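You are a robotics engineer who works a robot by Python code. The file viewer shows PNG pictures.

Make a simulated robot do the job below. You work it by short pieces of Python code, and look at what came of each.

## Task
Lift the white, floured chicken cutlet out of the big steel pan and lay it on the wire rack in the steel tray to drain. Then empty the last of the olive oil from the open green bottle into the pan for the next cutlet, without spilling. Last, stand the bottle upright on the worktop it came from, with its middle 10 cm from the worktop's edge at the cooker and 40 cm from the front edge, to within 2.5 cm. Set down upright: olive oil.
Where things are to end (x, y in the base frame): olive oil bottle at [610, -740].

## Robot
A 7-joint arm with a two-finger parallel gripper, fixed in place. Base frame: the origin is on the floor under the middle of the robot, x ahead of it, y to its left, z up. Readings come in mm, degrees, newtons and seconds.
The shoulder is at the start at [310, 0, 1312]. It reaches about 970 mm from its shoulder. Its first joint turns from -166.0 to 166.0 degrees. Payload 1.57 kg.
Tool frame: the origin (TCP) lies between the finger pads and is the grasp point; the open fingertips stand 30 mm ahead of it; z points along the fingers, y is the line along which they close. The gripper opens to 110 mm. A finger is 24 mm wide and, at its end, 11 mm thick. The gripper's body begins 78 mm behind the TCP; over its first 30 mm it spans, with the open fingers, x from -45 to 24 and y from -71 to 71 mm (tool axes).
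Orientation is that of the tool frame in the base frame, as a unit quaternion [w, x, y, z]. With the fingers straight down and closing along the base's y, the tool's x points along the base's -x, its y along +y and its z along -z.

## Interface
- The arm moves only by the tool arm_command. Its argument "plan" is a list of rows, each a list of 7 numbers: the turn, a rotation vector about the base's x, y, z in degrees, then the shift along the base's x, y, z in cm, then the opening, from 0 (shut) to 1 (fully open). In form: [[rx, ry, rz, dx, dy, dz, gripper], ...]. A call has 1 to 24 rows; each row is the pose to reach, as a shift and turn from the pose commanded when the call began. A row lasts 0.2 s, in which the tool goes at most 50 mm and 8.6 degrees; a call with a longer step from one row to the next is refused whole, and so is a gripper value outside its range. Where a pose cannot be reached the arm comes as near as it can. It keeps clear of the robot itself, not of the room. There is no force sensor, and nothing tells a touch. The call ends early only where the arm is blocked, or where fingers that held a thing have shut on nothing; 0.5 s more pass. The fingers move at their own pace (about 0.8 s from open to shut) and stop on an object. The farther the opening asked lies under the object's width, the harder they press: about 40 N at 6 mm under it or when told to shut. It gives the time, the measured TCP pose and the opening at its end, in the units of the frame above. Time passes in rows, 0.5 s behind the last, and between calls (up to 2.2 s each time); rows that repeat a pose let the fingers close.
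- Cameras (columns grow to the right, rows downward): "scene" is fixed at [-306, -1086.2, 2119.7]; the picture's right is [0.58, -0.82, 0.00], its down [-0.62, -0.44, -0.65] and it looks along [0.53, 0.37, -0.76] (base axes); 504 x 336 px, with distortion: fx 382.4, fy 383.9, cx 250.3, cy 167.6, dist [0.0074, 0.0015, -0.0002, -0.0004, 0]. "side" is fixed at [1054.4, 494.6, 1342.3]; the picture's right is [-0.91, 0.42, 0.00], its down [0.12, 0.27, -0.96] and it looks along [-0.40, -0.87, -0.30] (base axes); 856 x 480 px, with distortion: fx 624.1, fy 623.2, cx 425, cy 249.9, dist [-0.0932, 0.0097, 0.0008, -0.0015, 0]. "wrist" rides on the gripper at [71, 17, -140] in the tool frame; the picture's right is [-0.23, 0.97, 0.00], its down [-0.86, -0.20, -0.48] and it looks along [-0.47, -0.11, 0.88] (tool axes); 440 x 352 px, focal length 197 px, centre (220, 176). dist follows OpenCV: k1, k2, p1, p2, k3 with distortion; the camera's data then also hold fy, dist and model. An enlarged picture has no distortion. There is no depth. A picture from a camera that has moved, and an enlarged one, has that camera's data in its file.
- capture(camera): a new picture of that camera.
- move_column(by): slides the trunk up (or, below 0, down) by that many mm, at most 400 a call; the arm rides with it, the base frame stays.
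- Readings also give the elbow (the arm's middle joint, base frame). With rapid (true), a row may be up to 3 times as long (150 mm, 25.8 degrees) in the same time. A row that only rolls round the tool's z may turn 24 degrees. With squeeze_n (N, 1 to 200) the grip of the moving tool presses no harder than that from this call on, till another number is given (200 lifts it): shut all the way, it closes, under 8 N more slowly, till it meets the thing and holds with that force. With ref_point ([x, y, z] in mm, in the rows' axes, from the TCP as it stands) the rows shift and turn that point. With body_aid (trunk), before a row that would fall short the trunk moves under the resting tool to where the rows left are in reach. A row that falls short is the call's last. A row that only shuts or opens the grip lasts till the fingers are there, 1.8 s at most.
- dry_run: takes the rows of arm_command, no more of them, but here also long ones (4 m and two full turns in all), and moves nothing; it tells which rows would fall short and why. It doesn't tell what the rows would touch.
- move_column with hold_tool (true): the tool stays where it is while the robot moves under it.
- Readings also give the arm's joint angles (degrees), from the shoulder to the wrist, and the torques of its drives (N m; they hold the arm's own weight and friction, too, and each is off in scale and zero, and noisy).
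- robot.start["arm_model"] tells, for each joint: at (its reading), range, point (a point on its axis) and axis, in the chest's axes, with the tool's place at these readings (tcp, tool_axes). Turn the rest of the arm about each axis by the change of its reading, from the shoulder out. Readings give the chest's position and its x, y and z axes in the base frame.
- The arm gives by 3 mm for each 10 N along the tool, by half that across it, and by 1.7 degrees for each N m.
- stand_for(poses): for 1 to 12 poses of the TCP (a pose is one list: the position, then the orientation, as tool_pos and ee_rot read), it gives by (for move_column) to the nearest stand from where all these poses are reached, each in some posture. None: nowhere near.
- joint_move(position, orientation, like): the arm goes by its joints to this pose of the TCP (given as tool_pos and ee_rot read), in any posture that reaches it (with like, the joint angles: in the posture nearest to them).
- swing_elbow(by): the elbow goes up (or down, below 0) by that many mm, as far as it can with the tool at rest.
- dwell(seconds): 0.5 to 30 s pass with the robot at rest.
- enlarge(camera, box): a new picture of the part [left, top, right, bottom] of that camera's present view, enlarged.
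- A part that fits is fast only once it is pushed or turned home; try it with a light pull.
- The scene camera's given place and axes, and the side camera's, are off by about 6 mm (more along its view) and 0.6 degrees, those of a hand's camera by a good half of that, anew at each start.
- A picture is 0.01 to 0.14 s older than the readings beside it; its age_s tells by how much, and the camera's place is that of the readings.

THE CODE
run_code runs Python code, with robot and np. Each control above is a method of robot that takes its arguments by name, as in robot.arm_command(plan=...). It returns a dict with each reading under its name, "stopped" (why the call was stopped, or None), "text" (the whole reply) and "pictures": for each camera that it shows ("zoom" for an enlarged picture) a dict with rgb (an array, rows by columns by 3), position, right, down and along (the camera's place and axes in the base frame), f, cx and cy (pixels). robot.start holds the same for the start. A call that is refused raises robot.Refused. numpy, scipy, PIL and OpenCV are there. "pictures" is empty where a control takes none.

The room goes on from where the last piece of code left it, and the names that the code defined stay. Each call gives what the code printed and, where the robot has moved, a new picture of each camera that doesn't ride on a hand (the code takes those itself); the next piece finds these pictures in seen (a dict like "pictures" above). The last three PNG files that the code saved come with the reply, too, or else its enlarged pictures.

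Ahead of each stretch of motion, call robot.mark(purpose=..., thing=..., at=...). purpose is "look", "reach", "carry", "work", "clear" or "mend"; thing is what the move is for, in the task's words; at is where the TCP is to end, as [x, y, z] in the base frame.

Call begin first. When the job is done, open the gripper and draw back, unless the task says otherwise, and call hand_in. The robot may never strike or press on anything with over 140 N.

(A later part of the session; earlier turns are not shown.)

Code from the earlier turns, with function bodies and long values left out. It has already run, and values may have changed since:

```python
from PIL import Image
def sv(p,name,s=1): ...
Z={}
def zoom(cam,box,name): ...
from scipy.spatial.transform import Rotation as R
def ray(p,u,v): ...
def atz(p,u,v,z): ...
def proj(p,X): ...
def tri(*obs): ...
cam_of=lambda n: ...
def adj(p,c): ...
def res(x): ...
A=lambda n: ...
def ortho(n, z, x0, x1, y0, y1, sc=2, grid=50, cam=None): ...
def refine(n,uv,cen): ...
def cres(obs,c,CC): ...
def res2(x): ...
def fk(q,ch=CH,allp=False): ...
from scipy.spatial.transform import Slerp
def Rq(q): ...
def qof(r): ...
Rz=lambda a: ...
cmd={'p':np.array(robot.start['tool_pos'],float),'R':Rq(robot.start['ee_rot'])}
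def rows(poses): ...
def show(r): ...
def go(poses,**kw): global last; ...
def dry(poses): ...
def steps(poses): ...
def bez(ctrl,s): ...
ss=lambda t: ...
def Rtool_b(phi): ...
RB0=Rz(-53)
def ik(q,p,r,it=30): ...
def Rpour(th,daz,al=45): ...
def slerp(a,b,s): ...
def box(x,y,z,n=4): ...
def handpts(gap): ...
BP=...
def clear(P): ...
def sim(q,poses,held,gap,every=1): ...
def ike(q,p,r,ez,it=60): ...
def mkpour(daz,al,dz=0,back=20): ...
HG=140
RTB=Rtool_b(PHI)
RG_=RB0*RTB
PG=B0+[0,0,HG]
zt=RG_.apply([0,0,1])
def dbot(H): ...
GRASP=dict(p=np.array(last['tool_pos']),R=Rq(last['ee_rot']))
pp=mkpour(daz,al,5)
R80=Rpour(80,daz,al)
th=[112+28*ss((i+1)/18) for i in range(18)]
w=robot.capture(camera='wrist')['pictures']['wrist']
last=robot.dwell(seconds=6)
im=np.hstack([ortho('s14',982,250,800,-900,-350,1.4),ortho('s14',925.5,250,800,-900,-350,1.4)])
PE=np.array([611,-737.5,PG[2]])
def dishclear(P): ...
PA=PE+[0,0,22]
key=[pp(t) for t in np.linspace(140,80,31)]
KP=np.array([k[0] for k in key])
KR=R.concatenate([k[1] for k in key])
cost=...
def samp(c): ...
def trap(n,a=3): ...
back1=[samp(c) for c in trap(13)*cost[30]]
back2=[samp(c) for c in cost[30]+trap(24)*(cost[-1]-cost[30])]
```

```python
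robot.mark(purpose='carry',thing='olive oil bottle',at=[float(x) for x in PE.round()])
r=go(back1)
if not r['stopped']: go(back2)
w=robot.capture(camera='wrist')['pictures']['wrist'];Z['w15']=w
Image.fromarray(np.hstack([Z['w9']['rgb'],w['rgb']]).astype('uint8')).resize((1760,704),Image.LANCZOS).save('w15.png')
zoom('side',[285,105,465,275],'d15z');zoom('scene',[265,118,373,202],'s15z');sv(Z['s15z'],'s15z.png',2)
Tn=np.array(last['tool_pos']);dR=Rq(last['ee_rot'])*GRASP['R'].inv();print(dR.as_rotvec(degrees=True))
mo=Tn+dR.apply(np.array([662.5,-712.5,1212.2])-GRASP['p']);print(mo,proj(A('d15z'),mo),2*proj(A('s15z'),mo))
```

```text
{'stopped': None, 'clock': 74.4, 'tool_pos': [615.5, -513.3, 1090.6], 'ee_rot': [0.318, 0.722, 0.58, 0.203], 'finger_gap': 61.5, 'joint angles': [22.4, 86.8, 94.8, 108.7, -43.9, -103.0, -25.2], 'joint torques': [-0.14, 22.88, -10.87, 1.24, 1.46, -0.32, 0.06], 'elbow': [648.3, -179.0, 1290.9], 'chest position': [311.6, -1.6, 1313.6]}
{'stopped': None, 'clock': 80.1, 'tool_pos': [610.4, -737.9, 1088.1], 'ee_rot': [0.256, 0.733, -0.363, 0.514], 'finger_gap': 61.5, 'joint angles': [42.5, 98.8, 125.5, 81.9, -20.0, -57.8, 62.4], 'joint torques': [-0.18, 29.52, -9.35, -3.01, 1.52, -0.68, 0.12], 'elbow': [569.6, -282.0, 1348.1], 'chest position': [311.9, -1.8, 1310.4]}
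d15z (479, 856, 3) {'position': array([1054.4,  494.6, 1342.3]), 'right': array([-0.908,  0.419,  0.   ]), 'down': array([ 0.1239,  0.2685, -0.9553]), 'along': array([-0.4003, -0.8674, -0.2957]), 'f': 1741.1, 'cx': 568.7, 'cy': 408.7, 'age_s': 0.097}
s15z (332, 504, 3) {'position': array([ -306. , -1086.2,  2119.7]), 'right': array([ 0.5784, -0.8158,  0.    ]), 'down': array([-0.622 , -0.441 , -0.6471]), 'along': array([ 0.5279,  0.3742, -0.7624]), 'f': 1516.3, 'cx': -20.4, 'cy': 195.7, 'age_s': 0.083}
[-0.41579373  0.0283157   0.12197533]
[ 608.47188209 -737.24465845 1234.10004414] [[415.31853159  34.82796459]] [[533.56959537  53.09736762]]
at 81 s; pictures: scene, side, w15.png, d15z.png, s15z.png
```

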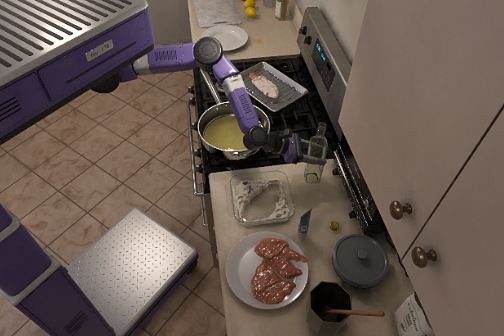

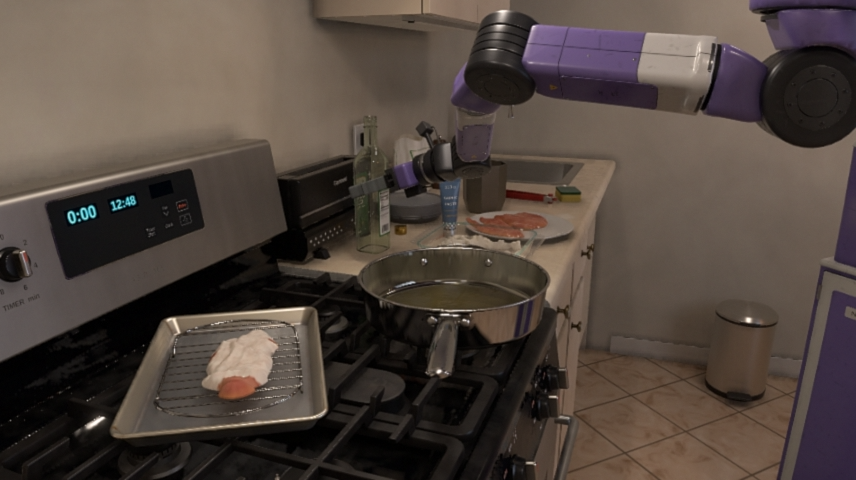

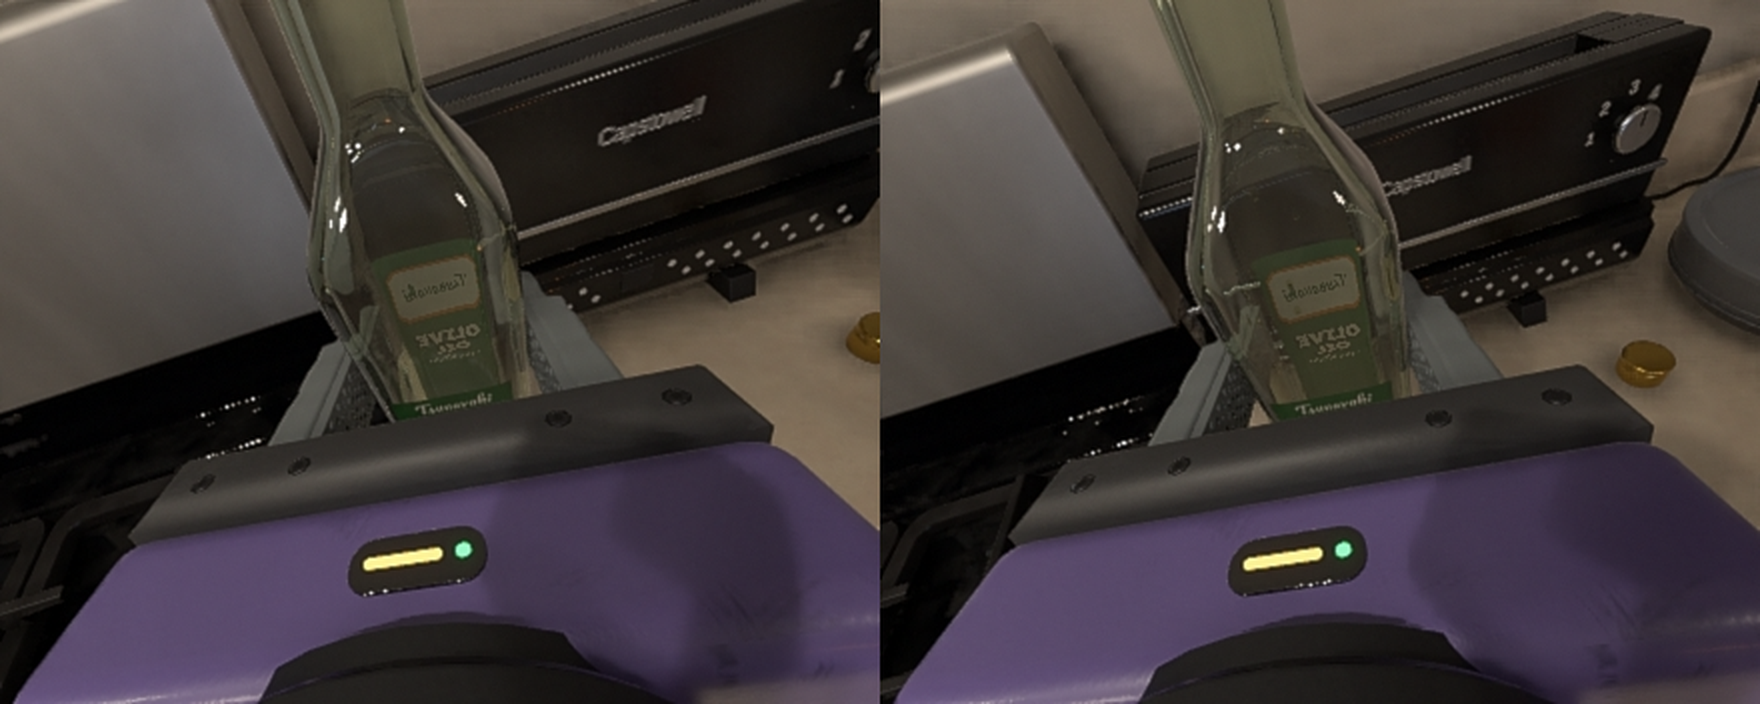

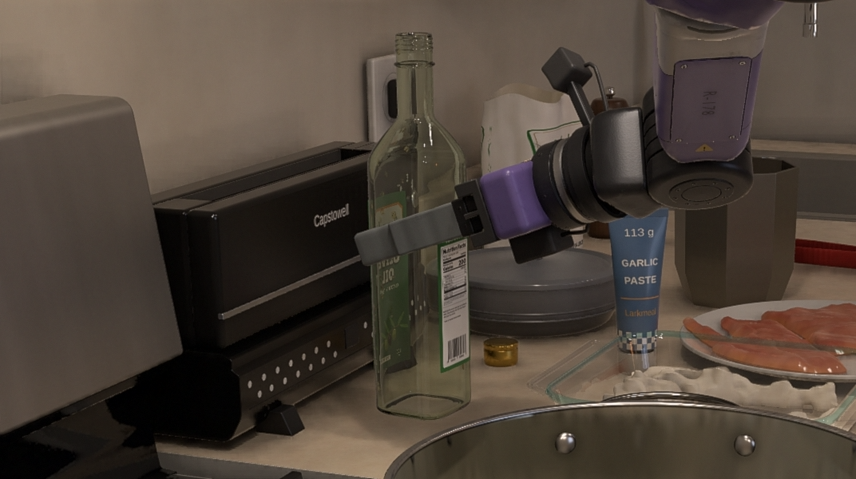

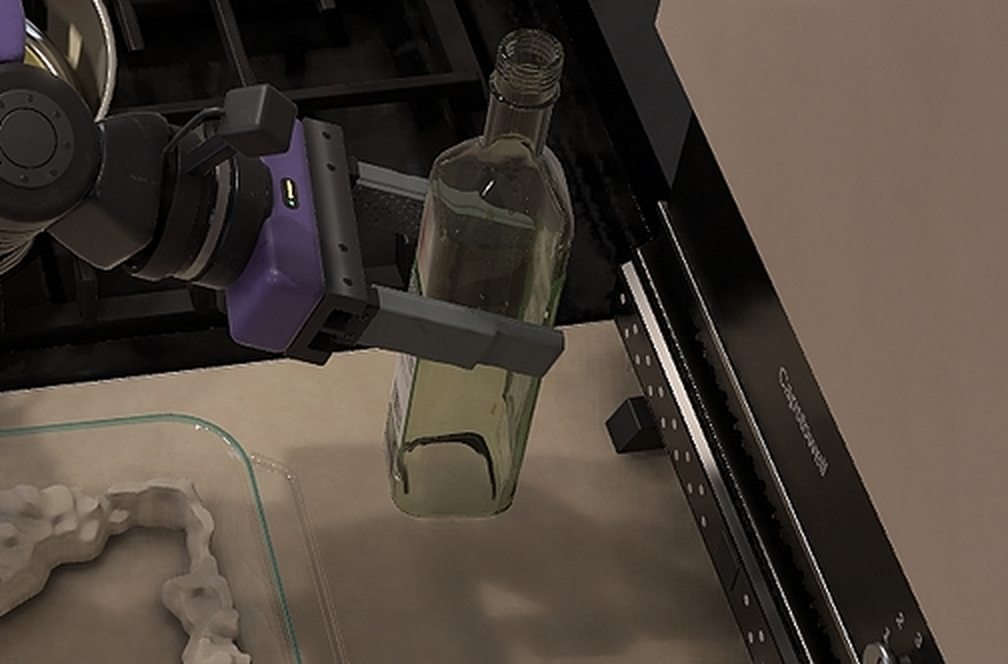

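```python
a=cmd['p'].copy();PF=np.array([612,-737,1064.6])
r=go([(a+(PF-a)*ss((i+1)/5),RG_,0) for i in range(5)])
if not r['stopped'] and r['tool_pos'][2]<1067.5:
    END=PF-150*zt+[0,0,35]
    robot.mark(purpose='clear',thing='olive oil bottle',at=[float(x) for x in END.round()])
    go([(PF,RG_,1)]+[(bez([PF,PF-95*zt,END],ss((i+1)/9)),RG_,1) for i in range(9)])
zoom('side',[285,115,465,285],'d16z');zoom('scene',[265,118,373,202],'s16z');sv(Z['s16z'],'s16z.png',2)
zoom('scene',[180,50,340,175],'s16y');sv(Z['s16y'],'s16y.png',2)
```

```text
{'stopped': None, 'clock': 82.8, 'tool_pos': [612.3, -737.8, 1065.8], 'ee_rot': [0.257, 0.734, -0.364, 0.513], 'finger_gap': 61.5, 'joint angles': [42.7, 96.3, 126.0, 80.4, -17.7, -57.7, 61.5], 'joint torques': [-1.14, 28.18, -7.91, -2.19, 1.27, -0.74, 0.13], 'elbow': [570.0, -280.3, 1328.5], 'chest position': [311.8, -1.8, 1310.4]}
{'stopped': None, 'clock': 86.6, 'tool_pos': [526.9, -623.5, 1151.8], 'ee_rot': [0.255, 0.733, -0.367, 0.514], 'finger_gap': 109.6, 'joint angles': [33.7, 106.9, 116.9, 114.6, -22.8, -79.7, 60.9], 'joint torques': [0.13, 21.24, -8.16, -1.43, 1.15, -0.59, 0.1], 'elbow': [599.2, -233.2, 1408.1], 'chest position': [311.8, -1.4, 1310.1]}
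d16z (479, 856, 3) {'position': array([1054.4,  494.6, 1342.3]), 'right': array([-0.908,  0.419,  0.   ]), 'down': array([ 0.1239,  0.2685, -0.9553]), 'along': array([-0.4003, -0.8674, -0.2957]), 'f': 1742.9, 'cx': 568.7, 'cy': 380.6, 'age_s': 0.121}
s16z (332, 504, 3) {'position': array([ -306. , -1086.2,  2119.7]), 'right': array([ 0.5784, -0.8158,  0.    ]), 'down': array([-0.622 , -0.441 , -0.6471]), 'along': array([ 0.5279,  0.3742, -0.7624]), 'f': 1516.3, 'cx': -20.4, 'cy': 195.7, 'age_s': 0.113}
s16y (332, 504, 3) {'position': array([ -306. , -1086.2,  2119.7]), 'right': array([ 0.5784, -0.8158,  0.    ]), 'down': array([-0.622 , -0.441 , -0.6471]), 'along': array([ 0.5279,  0.3742, -0.7624]), 'f': 1019.2, 'cx': 226.1, 'cy': 311.9, 'age_s': 0.113}
at 87 s; pictures: scene, side, d16z.png, s16z.png, s16y.png
```

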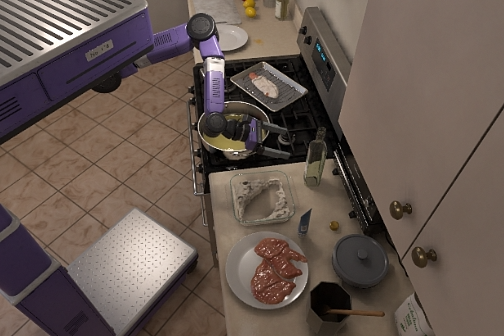

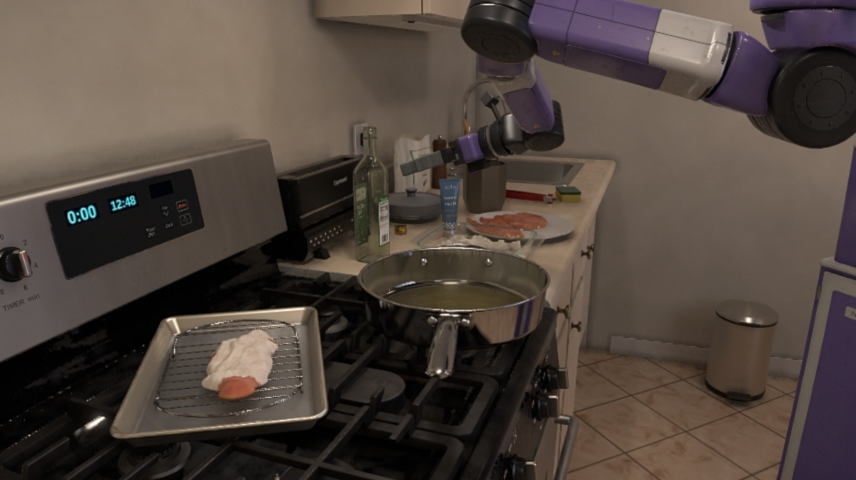

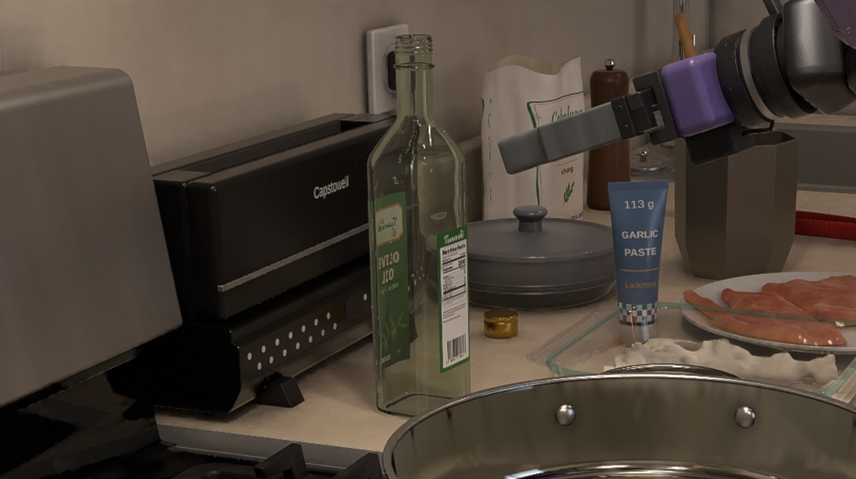

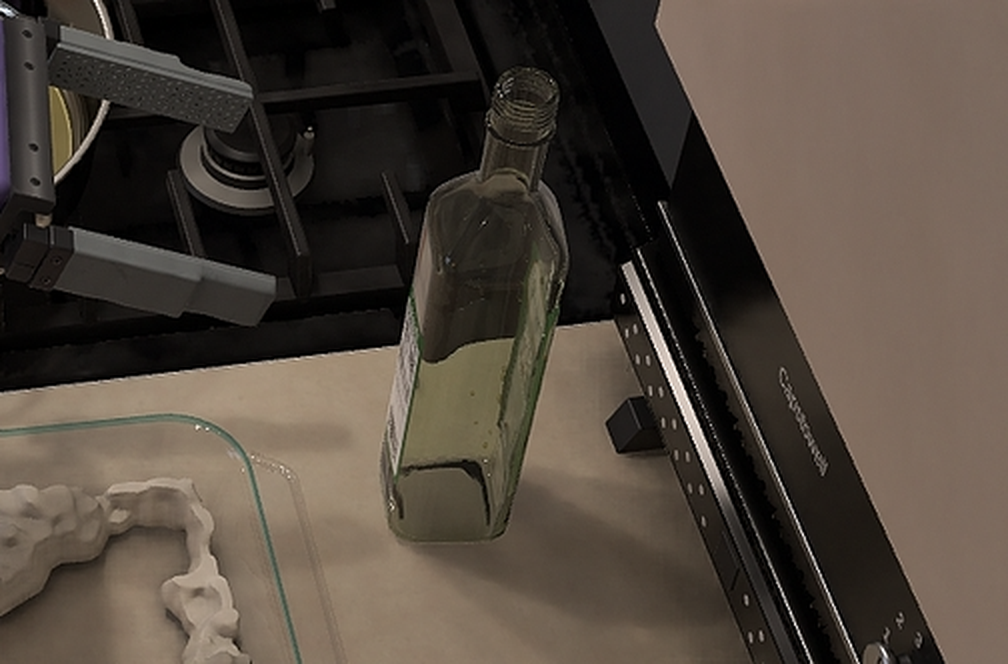

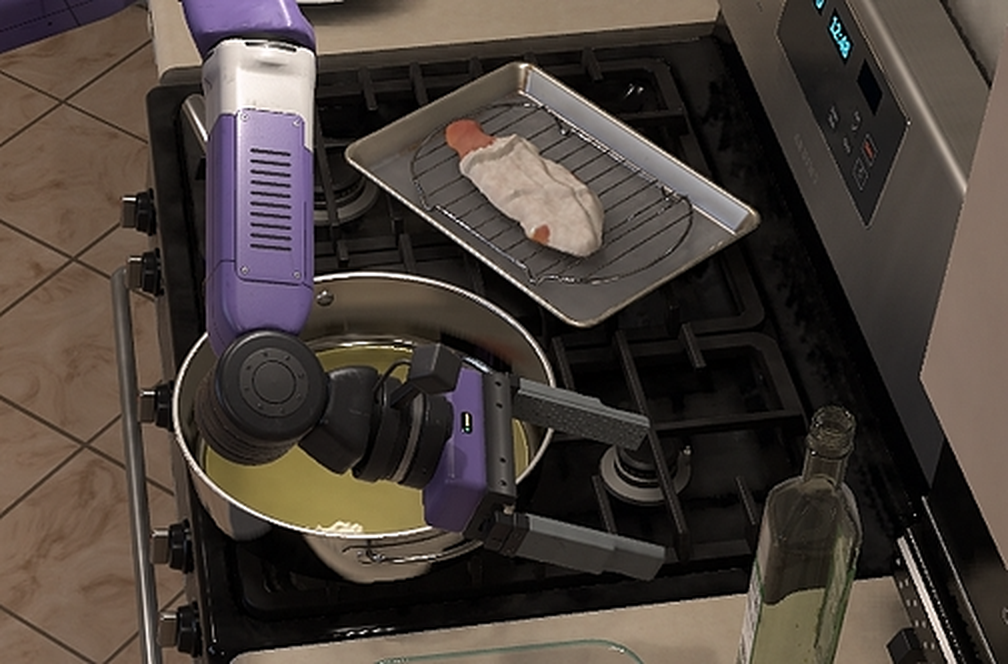

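```python
X,e=tri((A('d16z'),413,37),(A('s16z'),528/2,92/2));print(X,e)
f=[atz(A('s14'),u,v,920) for u,v in((26,110),(47,300))];fe=np.mean([(p[0]-p[1])/2**.5 for p in f])
print('from cooker edge',(20.2-X[0]-X[1])/2**.5,'from front edge',(X[0]-X[1])/2**.5-fe)
H=Rq(last['ee_rot']).apply(handpts(110))+last['tool_pos'];print('hand to bottle axis',np.hypot(*(H[:,:2]-X[:2]).T).min(),clear(H))
```

```text
[ 609.8 -738.4 1211.5] [0.7, 0.7]
from cooker edge 105.2174890405583 from front edge 403.4268553819628
hand to bottle axis 121.17881738694814 (125, 184, 1130)
at 87 s; pictures: none, as the robot has not moved
```

Request:
hand_in()

```text
Handed in.
```

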